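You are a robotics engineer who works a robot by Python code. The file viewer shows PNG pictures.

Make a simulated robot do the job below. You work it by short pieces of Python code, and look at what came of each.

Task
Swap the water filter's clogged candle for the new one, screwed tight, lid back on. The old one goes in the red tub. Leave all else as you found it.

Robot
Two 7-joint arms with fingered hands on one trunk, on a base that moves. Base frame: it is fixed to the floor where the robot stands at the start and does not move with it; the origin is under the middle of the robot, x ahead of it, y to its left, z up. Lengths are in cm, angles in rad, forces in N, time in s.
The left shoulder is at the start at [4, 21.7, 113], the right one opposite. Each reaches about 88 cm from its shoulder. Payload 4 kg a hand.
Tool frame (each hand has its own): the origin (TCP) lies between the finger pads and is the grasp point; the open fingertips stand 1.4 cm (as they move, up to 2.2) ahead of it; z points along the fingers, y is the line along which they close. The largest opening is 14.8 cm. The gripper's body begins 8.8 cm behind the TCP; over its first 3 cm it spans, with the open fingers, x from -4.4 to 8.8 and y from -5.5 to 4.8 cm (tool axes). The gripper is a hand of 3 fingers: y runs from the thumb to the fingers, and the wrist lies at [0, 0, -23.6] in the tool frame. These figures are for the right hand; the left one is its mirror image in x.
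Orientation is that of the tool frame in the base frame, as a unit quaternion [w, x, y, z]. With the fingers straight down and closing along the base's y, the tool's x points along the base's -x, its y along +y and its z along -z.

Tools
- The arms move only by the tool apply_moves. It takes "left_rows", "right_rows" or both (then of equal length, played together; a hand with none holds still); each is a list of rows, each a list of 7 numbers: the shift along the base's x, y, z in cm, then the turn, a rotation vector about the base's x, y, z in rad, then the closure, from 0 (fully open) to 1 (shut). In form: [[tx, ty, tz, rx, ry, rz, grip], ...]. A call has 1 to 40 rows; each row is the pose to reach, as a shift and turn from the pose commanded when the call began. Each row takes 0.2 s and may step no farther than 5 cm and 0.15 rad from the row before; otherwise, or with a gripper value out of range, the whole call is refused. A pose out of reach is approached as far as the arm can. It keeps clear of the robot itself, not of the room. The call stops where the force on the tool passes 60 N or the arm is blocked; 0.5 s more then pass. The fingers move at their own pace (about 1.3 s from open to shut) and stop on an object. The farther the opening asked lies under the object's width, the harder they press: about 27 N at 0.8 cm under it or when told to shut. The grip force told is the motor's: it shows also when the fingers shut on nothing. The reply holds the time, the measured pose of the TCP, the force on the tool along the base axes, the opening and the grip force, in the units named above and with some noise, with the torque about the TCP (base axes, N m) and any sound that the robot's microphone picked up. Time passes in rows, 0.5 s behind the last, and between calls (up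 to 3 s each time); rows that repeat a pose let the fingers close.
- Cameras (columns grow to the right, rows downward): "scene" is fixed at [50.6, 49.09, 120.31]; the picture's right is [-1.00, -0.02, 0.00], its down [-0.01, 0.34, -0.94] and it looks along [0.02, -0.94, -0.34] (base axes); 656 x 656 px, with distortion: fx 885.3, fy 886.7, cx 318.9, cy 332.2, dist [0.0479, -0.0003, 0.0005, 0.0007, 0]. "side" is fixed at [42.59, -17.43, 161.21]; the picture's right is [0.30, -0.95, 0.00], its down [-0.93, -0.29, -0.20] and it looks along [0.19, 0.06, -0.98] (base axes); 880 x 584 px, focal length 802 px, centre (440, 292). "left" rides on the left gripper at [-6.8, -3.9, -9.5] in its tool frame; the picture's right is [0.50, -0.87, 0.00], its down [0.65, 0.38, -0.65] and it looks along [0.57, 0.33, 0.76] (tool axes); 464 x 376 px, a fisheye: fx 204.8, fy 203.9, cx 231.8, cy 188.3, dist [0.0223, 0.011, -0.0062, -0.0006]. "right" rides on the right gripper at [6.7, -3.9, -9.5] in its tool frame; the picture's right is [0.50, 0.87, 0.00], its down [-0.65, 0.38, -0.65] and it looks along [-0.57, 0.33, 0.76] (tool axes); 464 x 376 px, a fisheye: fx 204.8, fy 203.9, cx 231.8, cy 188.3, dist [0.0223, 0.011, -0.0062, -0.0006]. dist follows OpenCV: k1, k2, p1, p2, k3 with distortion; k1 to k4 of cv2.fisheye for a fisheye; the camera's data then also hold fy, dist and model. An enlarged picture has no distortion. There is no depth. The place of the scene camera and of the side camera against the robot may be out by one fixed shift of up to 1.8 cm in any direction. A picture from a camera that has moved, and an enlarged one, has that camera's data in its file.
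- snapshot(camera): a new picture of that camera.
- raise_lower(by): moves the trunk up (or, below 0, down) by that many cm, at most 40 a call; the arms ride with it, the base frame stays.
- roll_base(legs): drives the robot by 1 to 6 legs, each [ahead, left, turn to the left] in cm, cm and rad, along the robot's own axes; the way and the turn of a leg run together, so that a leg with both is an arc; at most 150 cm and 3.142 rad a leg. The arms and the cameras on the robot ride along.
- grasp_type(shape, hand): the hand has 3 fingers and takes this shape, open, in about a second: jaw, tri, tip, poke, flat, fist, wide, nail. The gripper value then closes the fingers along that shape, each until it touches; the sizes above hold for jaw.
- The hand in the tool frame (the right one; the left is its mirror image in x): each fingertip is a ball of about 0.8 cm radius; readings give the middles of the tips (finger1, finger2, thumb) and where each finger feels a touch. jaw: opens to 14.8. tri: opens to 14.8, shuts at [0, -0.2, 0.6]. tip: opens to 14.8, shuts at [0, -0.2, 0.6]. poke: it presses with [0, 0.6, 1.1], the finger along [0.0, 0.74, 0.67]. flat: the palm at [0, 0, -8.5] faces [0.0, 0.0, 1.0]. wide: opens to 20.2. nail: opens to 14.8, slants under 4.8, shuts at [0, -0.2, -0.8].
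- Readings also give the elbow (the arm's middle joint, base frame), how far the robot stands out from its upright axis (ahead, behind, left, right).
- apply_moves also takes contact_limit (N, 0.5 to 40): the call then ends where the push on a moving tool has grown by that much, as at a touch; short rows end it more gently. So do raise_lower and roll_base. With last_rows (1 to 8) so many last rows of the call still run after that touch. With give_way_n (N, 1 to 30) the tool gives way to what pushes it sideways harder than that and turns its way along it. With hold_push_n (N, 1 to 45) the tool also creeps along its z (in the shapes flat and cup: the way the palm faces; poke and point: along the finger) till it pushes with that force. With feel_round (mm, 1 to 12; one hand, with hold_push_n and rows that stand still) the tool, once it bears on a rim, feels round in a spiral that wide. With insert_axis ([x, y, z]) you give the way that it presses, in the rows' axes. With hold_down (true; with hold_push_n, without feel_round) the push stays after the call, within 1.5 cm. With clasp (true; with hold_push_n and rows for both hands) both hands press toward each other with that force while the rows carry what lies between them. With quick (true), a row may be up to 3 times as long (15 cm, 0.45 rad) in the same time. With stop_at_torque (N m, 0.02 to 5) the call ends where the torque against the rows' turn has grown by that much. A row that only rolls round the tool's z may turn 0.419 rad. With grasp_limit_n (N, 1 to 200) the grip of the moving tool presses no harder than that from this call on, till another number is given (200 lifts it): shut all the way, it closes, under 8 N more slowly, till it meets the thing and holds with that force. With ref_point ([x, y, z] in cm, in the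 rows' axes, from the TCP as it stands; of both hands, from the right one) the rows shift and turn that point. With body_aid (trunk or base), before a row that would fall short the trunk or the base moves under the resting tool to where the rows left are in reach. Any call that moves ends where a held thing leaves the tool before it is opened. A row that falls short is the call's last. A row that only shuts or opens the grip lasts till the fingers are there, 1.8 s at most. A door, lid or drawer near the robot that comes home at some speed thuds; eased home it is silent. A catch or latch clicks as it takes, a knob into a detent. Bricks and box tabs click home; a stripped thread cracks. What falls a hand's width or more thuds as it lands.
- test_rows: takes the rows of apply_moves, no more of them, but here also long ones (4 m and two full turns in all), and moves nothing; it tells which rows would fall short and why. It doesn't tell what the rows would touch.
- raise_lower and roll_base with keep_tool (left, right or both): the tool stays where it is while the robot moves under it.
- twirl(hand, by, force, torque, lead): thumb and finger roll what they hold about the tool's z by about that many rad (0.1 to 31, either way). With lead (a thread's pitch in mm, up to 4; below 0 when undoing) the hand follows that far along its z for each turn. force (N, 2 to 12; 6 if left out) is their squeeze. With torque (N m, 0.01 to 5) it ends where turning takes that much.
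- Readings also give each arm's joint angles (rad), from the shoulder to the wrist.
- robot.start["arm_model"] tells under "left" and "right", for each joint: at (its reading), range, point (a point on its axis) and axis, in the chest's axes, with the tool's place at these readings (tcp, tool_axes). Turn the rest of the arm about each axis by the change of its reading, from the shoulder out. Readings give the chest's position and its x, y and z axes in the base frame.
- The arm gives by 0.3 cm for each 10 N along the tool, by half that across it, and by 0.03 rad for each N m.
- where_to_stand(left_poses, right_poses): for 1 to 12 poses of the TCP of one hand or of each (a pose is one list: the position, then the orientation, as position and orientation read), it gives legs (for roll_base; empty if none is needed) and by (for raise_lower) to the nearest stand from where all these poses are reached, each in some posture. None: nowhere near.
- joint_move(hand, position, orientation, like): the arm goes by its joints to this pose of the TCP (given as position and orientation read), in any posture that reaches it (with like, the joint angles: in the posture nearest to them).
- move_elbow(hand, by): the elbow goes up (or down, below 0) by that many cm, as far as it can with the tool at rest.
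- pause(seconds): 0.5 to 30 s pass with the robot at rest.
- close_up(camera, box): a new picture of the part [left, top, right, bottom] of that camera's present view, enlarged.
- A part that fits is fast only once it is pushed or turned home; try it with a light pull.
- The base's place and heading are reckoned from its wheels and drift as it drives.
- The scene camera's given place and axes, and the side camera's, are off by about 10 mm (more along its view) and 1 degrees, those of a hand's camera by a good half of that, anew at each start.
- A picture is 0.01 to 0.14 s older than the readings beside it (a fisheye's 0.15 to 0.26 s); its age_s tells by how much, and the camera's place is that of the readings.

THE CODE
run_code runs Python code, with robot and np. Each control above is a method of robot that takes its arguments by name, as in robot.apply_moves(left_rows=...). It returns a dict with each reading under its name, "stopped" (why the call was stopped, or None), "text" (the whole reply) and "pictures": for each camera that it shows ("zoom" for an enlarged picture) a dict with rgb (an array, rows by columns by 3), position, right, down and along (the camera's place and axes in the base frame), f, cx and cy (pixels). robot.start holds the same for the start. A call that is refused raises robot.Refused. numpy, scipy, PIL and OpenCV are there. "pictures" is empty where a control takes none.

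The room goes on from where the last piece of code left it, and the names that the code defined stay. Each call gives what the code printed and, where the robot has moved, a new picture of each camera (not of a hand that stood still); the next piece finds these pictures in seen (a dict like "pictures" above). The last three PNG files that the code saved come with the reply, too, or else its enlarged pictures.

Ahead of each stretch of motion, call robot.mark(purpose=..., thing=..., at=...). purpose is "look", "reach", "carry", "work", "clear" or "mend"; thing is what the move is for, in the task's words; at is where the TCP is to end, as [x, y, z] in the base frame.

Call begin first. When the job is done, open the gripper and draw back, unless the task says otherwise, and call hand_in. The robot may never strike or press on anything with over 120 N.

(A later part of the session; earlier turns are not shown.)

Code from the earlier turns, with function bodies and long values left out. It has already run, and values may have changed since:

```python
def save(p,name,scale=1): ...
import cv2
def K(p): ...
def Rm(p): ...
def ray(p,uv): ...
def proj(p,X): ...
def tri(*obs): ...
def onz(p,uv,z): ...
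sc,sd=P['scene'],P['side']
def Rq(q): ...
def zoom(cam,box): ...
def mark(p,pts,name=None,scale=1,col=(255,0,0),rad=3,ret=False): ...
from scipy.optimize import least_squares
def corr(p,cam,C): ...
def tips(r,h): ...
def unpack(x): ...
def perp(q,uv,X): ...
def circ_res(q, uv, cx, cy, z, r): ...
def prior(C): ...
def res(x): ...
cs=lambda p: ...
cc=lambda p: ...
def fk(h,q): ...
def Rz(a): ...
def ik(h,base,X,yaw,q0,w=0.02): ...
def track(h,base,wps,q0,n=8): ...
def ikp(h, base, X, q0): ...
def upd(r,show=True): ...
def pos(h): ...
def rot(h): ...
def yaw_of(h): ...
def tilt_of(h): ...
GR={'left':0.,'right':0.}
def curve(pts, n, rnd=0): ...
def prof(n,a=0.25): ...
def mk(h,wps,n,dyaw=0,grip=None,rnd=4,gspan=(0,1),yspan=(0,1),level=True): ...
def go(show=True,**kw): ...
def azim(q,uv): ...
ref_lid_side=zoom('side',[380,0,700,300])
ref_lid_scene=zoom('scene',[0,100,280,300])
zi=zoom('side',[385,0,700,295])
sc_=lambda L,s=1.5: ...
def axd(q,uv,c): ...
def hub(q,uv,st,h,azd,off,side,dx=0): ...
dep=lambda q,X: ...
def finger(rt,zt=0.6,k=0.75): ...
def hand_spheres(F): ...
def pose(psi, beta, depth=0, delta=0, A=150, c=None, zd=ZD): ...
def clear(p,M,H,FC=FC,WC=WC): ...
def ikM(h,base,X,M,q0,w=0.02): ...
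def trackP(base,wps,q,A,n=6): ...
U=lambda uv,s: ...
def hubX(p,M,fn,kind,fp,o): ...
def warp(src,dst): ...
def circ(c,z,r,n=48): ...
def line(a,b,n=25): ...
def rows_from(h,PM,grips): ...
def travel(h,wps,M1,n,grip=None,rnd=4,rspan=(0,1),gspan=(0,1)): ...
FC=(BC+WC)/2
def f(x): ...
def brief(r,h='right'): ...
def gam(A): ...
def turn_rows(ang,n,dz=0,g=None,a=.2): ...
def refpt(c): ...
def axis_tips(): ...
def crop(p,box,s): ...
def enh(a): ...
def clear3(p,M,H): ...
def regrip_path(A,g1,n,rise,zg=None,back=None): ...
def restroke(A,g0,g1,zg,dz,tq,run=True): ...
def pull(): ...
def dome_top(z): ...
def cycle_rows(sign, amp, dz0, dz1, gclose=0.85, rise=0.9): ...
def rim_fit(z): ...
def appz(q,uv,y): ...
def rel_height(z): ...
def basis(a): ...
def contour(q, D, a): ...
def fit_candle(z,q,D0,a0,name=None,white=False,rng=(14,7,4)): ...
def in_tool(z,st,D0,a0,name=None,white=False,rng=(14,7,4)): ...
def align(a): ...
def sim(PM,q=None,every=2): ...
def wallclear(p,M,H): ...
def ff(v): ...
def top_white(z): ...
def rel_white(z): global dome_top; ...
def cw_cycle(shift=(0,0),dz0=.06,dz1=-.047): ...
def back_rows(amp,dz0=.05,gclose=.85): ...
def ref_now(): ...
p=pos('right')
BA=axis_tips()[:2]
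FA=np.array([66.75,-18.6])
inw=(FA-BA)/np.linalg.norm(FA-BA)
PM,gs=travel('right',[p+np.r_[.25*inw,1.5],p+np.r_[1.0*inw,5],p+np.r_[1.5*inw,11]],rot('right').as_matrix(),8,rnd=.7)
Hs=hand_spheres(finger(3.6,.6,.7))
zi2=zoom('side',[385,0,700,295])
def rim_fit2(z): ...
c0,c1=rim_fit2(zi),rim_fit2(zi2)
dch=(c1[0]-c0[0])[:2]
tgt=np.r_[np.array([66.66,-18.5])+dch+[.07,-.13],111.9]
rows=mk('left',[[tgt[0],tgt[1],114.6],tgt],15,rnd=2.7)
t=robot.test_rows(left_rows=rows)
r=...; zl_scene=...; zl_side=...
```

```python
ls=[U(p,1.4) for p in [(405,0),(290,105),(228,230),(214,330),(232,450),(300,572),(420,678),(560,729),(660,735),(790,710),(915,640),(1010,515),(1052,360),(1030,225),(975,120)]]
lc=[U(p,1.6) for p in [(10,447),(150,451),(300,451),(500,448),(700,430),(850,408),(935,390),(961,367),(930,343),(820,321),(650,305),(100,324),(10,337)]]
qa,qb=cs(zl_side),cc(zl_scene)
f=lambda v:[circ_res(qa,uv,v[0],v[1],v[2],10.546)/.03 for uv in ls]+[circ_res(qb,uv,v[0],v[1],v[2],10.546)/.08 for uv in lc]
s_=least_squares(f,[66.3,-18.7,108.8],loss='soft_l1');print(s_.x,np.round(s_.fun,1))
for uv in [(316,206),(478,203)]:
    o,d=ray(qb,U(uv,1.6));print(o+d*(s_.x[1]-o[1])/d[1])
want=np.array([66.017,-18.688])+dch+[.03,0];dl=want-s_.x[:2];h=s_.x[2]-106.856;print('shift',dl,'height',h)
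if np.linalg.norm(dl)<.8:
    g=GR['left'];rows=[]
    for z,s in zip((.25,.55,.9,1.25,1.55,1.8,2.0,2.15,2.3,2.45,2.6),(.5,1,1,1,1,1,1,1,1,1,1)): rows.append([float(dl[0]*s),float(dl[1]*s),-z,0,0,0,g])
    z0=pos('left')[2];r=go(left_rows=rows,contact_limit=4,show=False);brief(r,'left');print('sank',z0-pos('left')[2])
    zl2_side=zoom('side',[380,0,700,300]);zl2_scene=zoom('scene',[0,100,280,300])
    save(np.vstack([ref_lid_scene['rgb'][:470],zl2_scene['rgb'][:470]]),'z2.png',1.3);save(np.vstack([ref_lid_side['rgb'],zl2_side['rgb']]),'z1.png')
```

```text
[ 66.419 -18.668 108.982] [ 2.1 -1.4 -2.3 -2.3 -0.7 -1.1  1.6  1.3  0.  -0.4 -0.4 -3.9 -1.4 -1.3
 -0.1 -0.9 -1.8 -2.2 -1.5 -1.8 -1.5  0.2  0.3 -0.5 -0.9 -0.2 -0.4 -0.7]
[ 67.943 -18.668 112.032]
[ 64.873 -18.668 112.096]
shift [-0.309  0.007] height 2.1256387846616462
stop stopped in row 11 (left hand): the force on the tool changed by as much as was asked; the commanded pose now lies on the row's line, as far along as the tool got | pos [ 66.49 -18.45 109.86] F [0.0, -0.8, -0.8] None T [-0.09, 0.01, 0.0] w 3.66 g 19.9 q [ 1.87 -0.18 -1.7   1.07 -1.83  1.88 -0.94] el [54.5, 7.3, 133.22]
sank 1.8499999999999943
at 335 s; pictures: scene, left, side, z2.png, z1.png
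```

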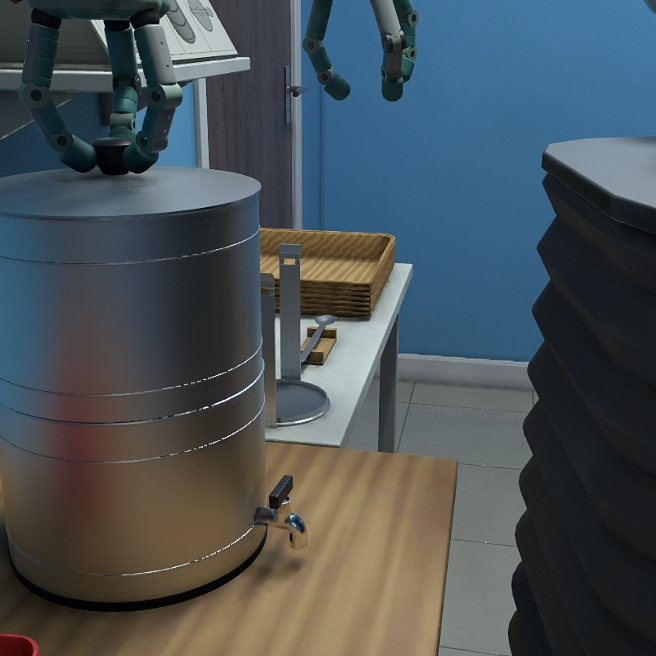

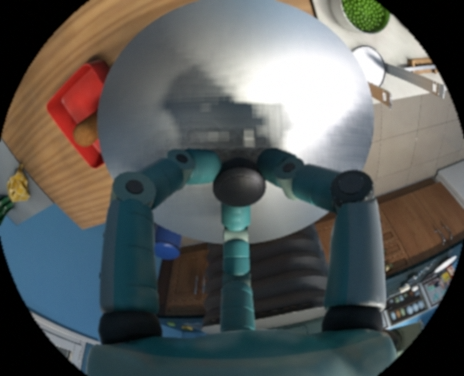

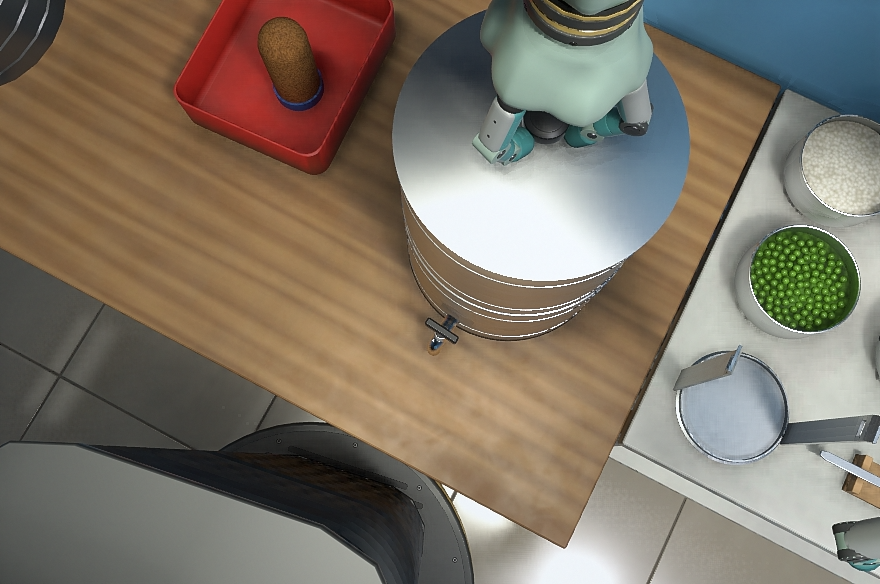

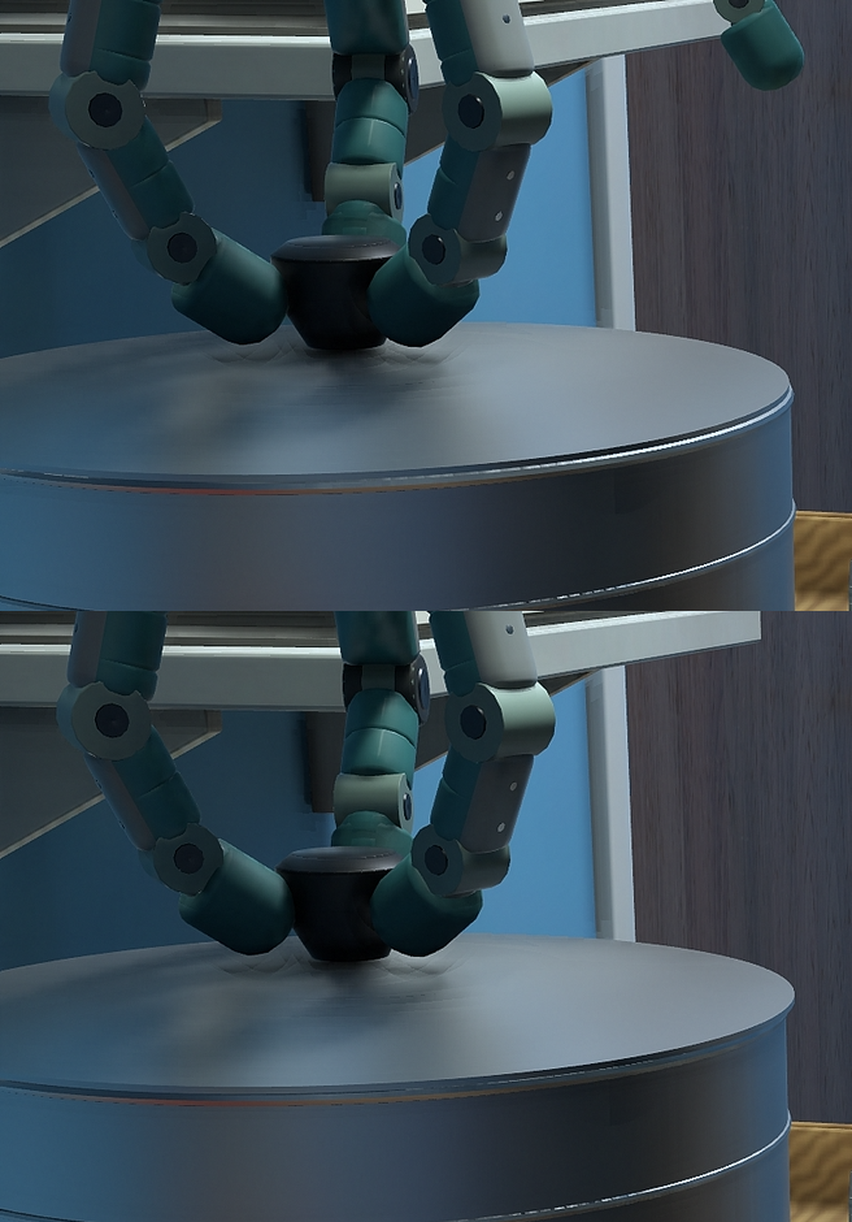

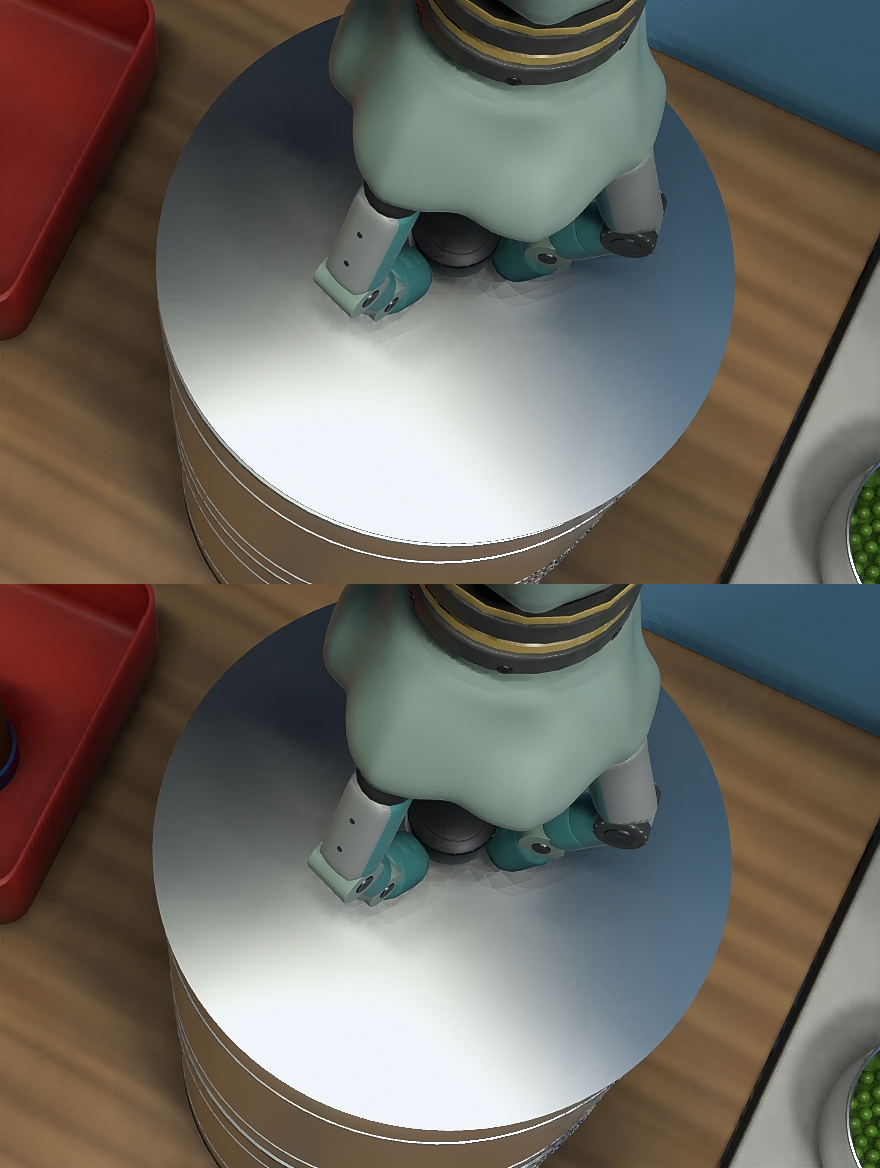

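```python
p=pos('left');robot.mark(purpose='clear',thing="the filter's lid",at=[52,8,117])
GR['left']=.58
L=[[0,0,0,0,0,0,.58]]+mk('left',[p+[0,0,6],[52,8,117]],13,grip=0,rnd=3,gspan=(.15,.9))
g0=GR['right'];Rr=[[0,0,0,0,0,0,float(g0*max(0,1-i/10))] for i in range(len(L))]
r=go(left_rows=L,right_rows=Rr)
zf1=zoom('scene',[0,100,330,640]);zf2=zoom('side',[150,0,720,380])
save(np.hstack([warp(sc,zf1),zf1['rgb']]),'z1.png',1.1);save(np.vstack([warp(sd,zf2),zf2['rgb']]),'z2.png')
d=np.abs(robot.snapshot(camera='side')['pictures']['side']['rgb'].astype(int)-sd['rgb'].astype(int)).sum(2);save(np.clip(d*2,0,255).astype(np.uint8),'z3.png')
```

```text
left max step 3.29 cm 0.000 rad
time_s: 338.9
left_position: [51.96, 8.04, 117.28]
left_orientation: [0.0, 0.009, 1.0, -0.002]
left_ft_force: [0.7, -0.3, -0.6]
left_torque: [-0.01, 0.0, 0.02]
left_width: 14.8
left_gripper_force: 0.0
left_shape: jaw
left_fingertips: [[-7.08, 4.07, 0.6], [7.05, 3.99, 0.6], [0.06, -8.17, 0.57]]
left_joint angles: [2.058, 0.618, -1.525, 2.149, -1.716, 1.981, -0.668]
left_elbow: [49.04, 35.81, 138.08]
right_position: [46.16, -46.91, 113.4]
right_orientation: [0.075, 0.98, 0.152, -0.103]
right_ft_force: [-0.4, -0.5, 0.6]
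right_torque: [0.0, 0.01, 0.02]
right_width: 14.78
right_gripper_force: 0.0
right_shape: jaw
right_fingertips: [[7.2, 4.07, 0.62], [-7.14, 4.08, 0.55], [0.03, -8.17, 0.55]]
right_joint angles: [2.37, 1.297, -2.032, 2.143, -2.3, 2.611, -2.147]
right_elbow: [28.96, -60.06, 130.87]
left joints allow a turn about the tool's z of: [2.269, -4.014]
right joints allow a turn about the tool's z of: [5.236, -1.047]
trunk travel left (down, up): [-40.1, 10.5]
robot x, y, heading: [16.29, -3.86, -0.025]
stands out: [44.8, 27.6, 46.5, 63.5]
chest position: [16.76, -4.05, 123.01]
chest axes: [[0.9998, -0.0188, -0.0034], [0.0188, 0.9998, 0.0008], [0.0033, -0.0009, 1.0]]
at 339 s; pictures: scene, right, left, side, z1.png, z2.png, z3.png
```

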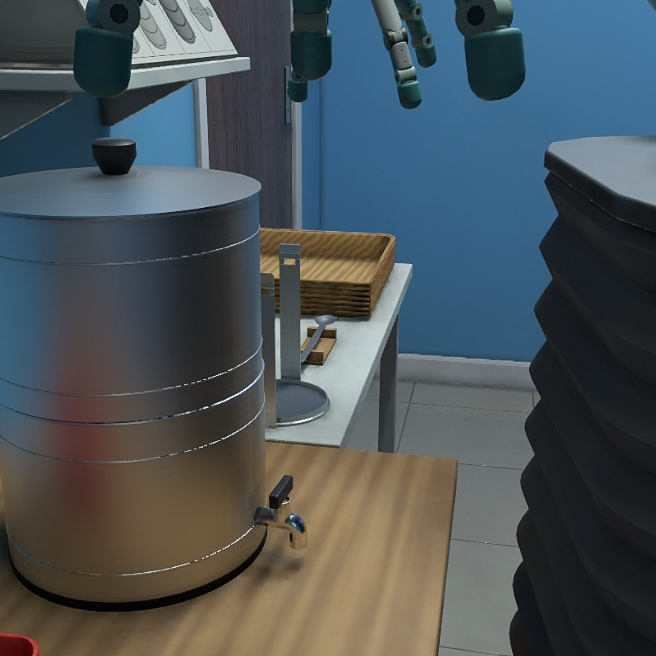

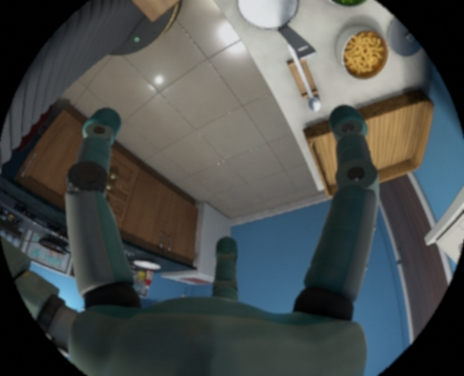

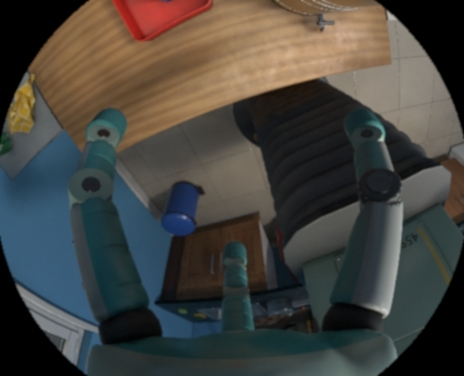

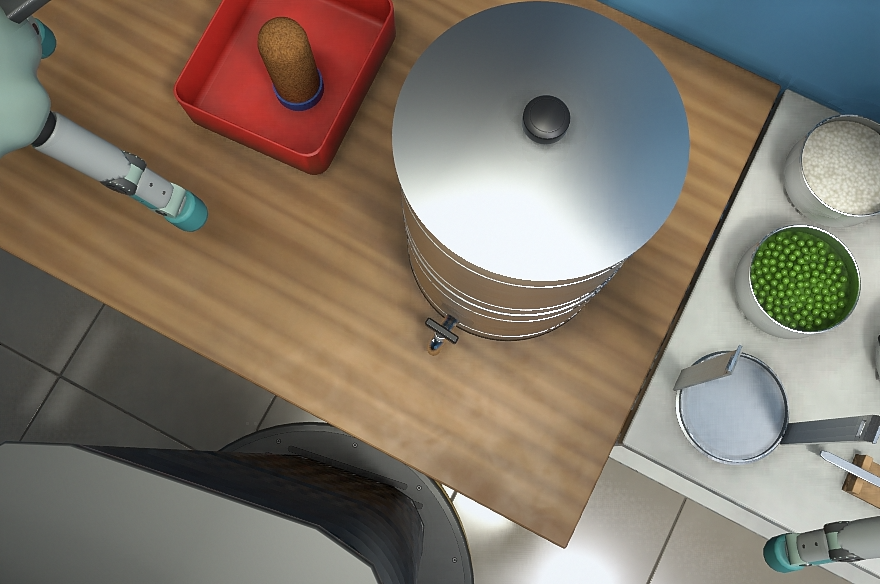

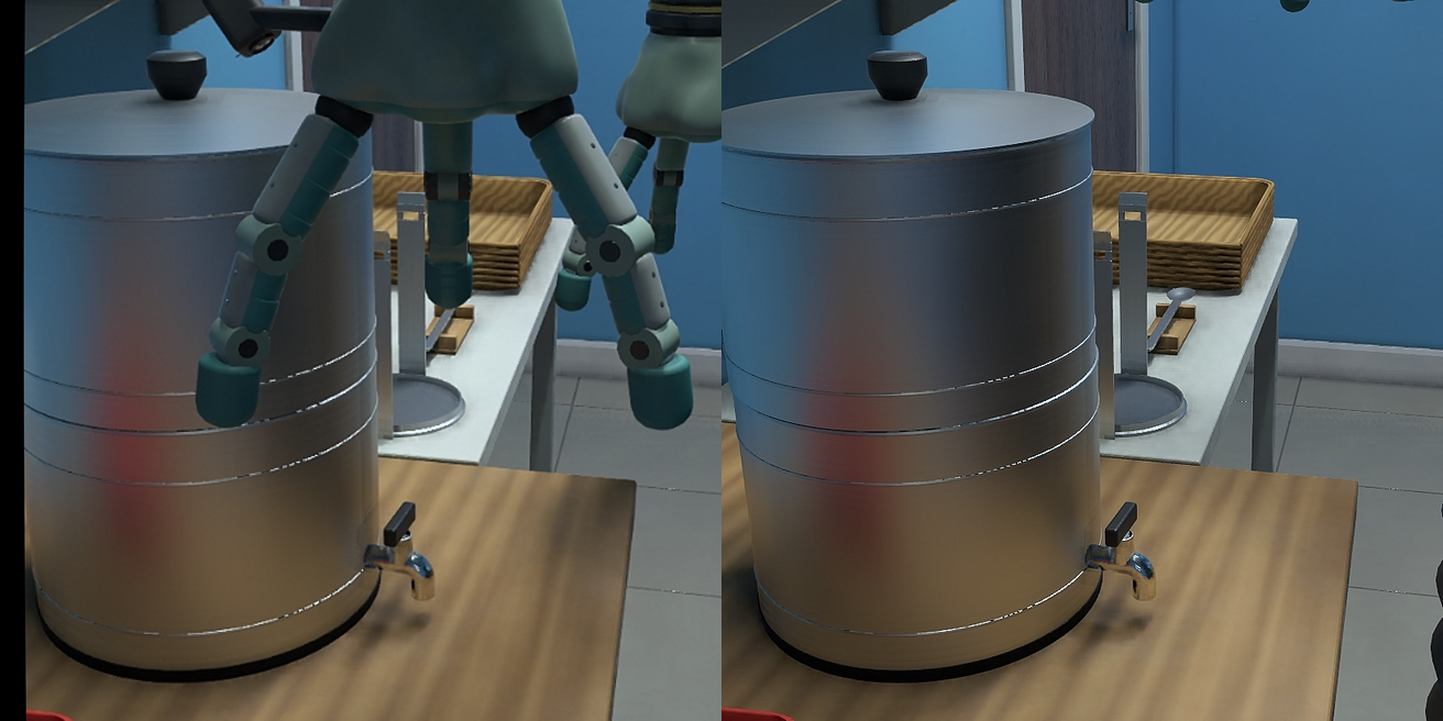

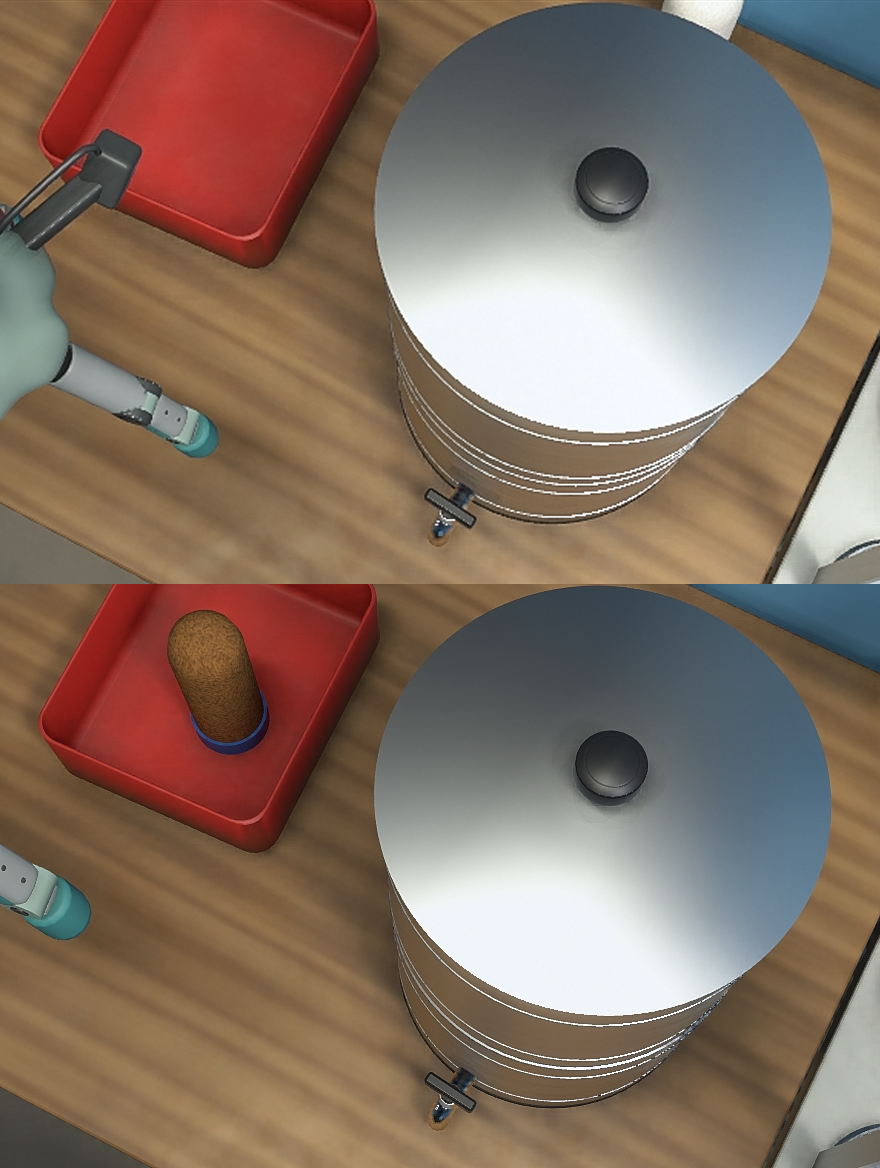

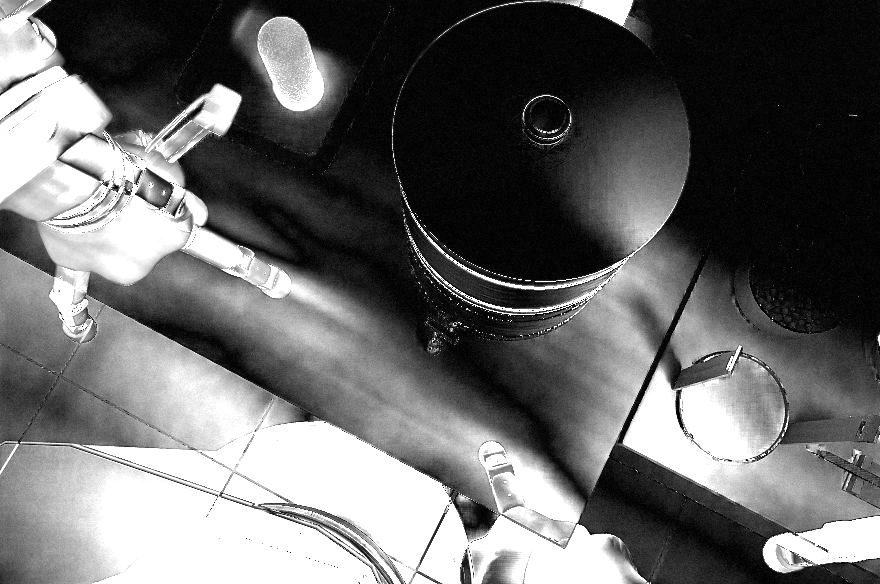

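Request:
hand_in()

```text
Handed in.
```

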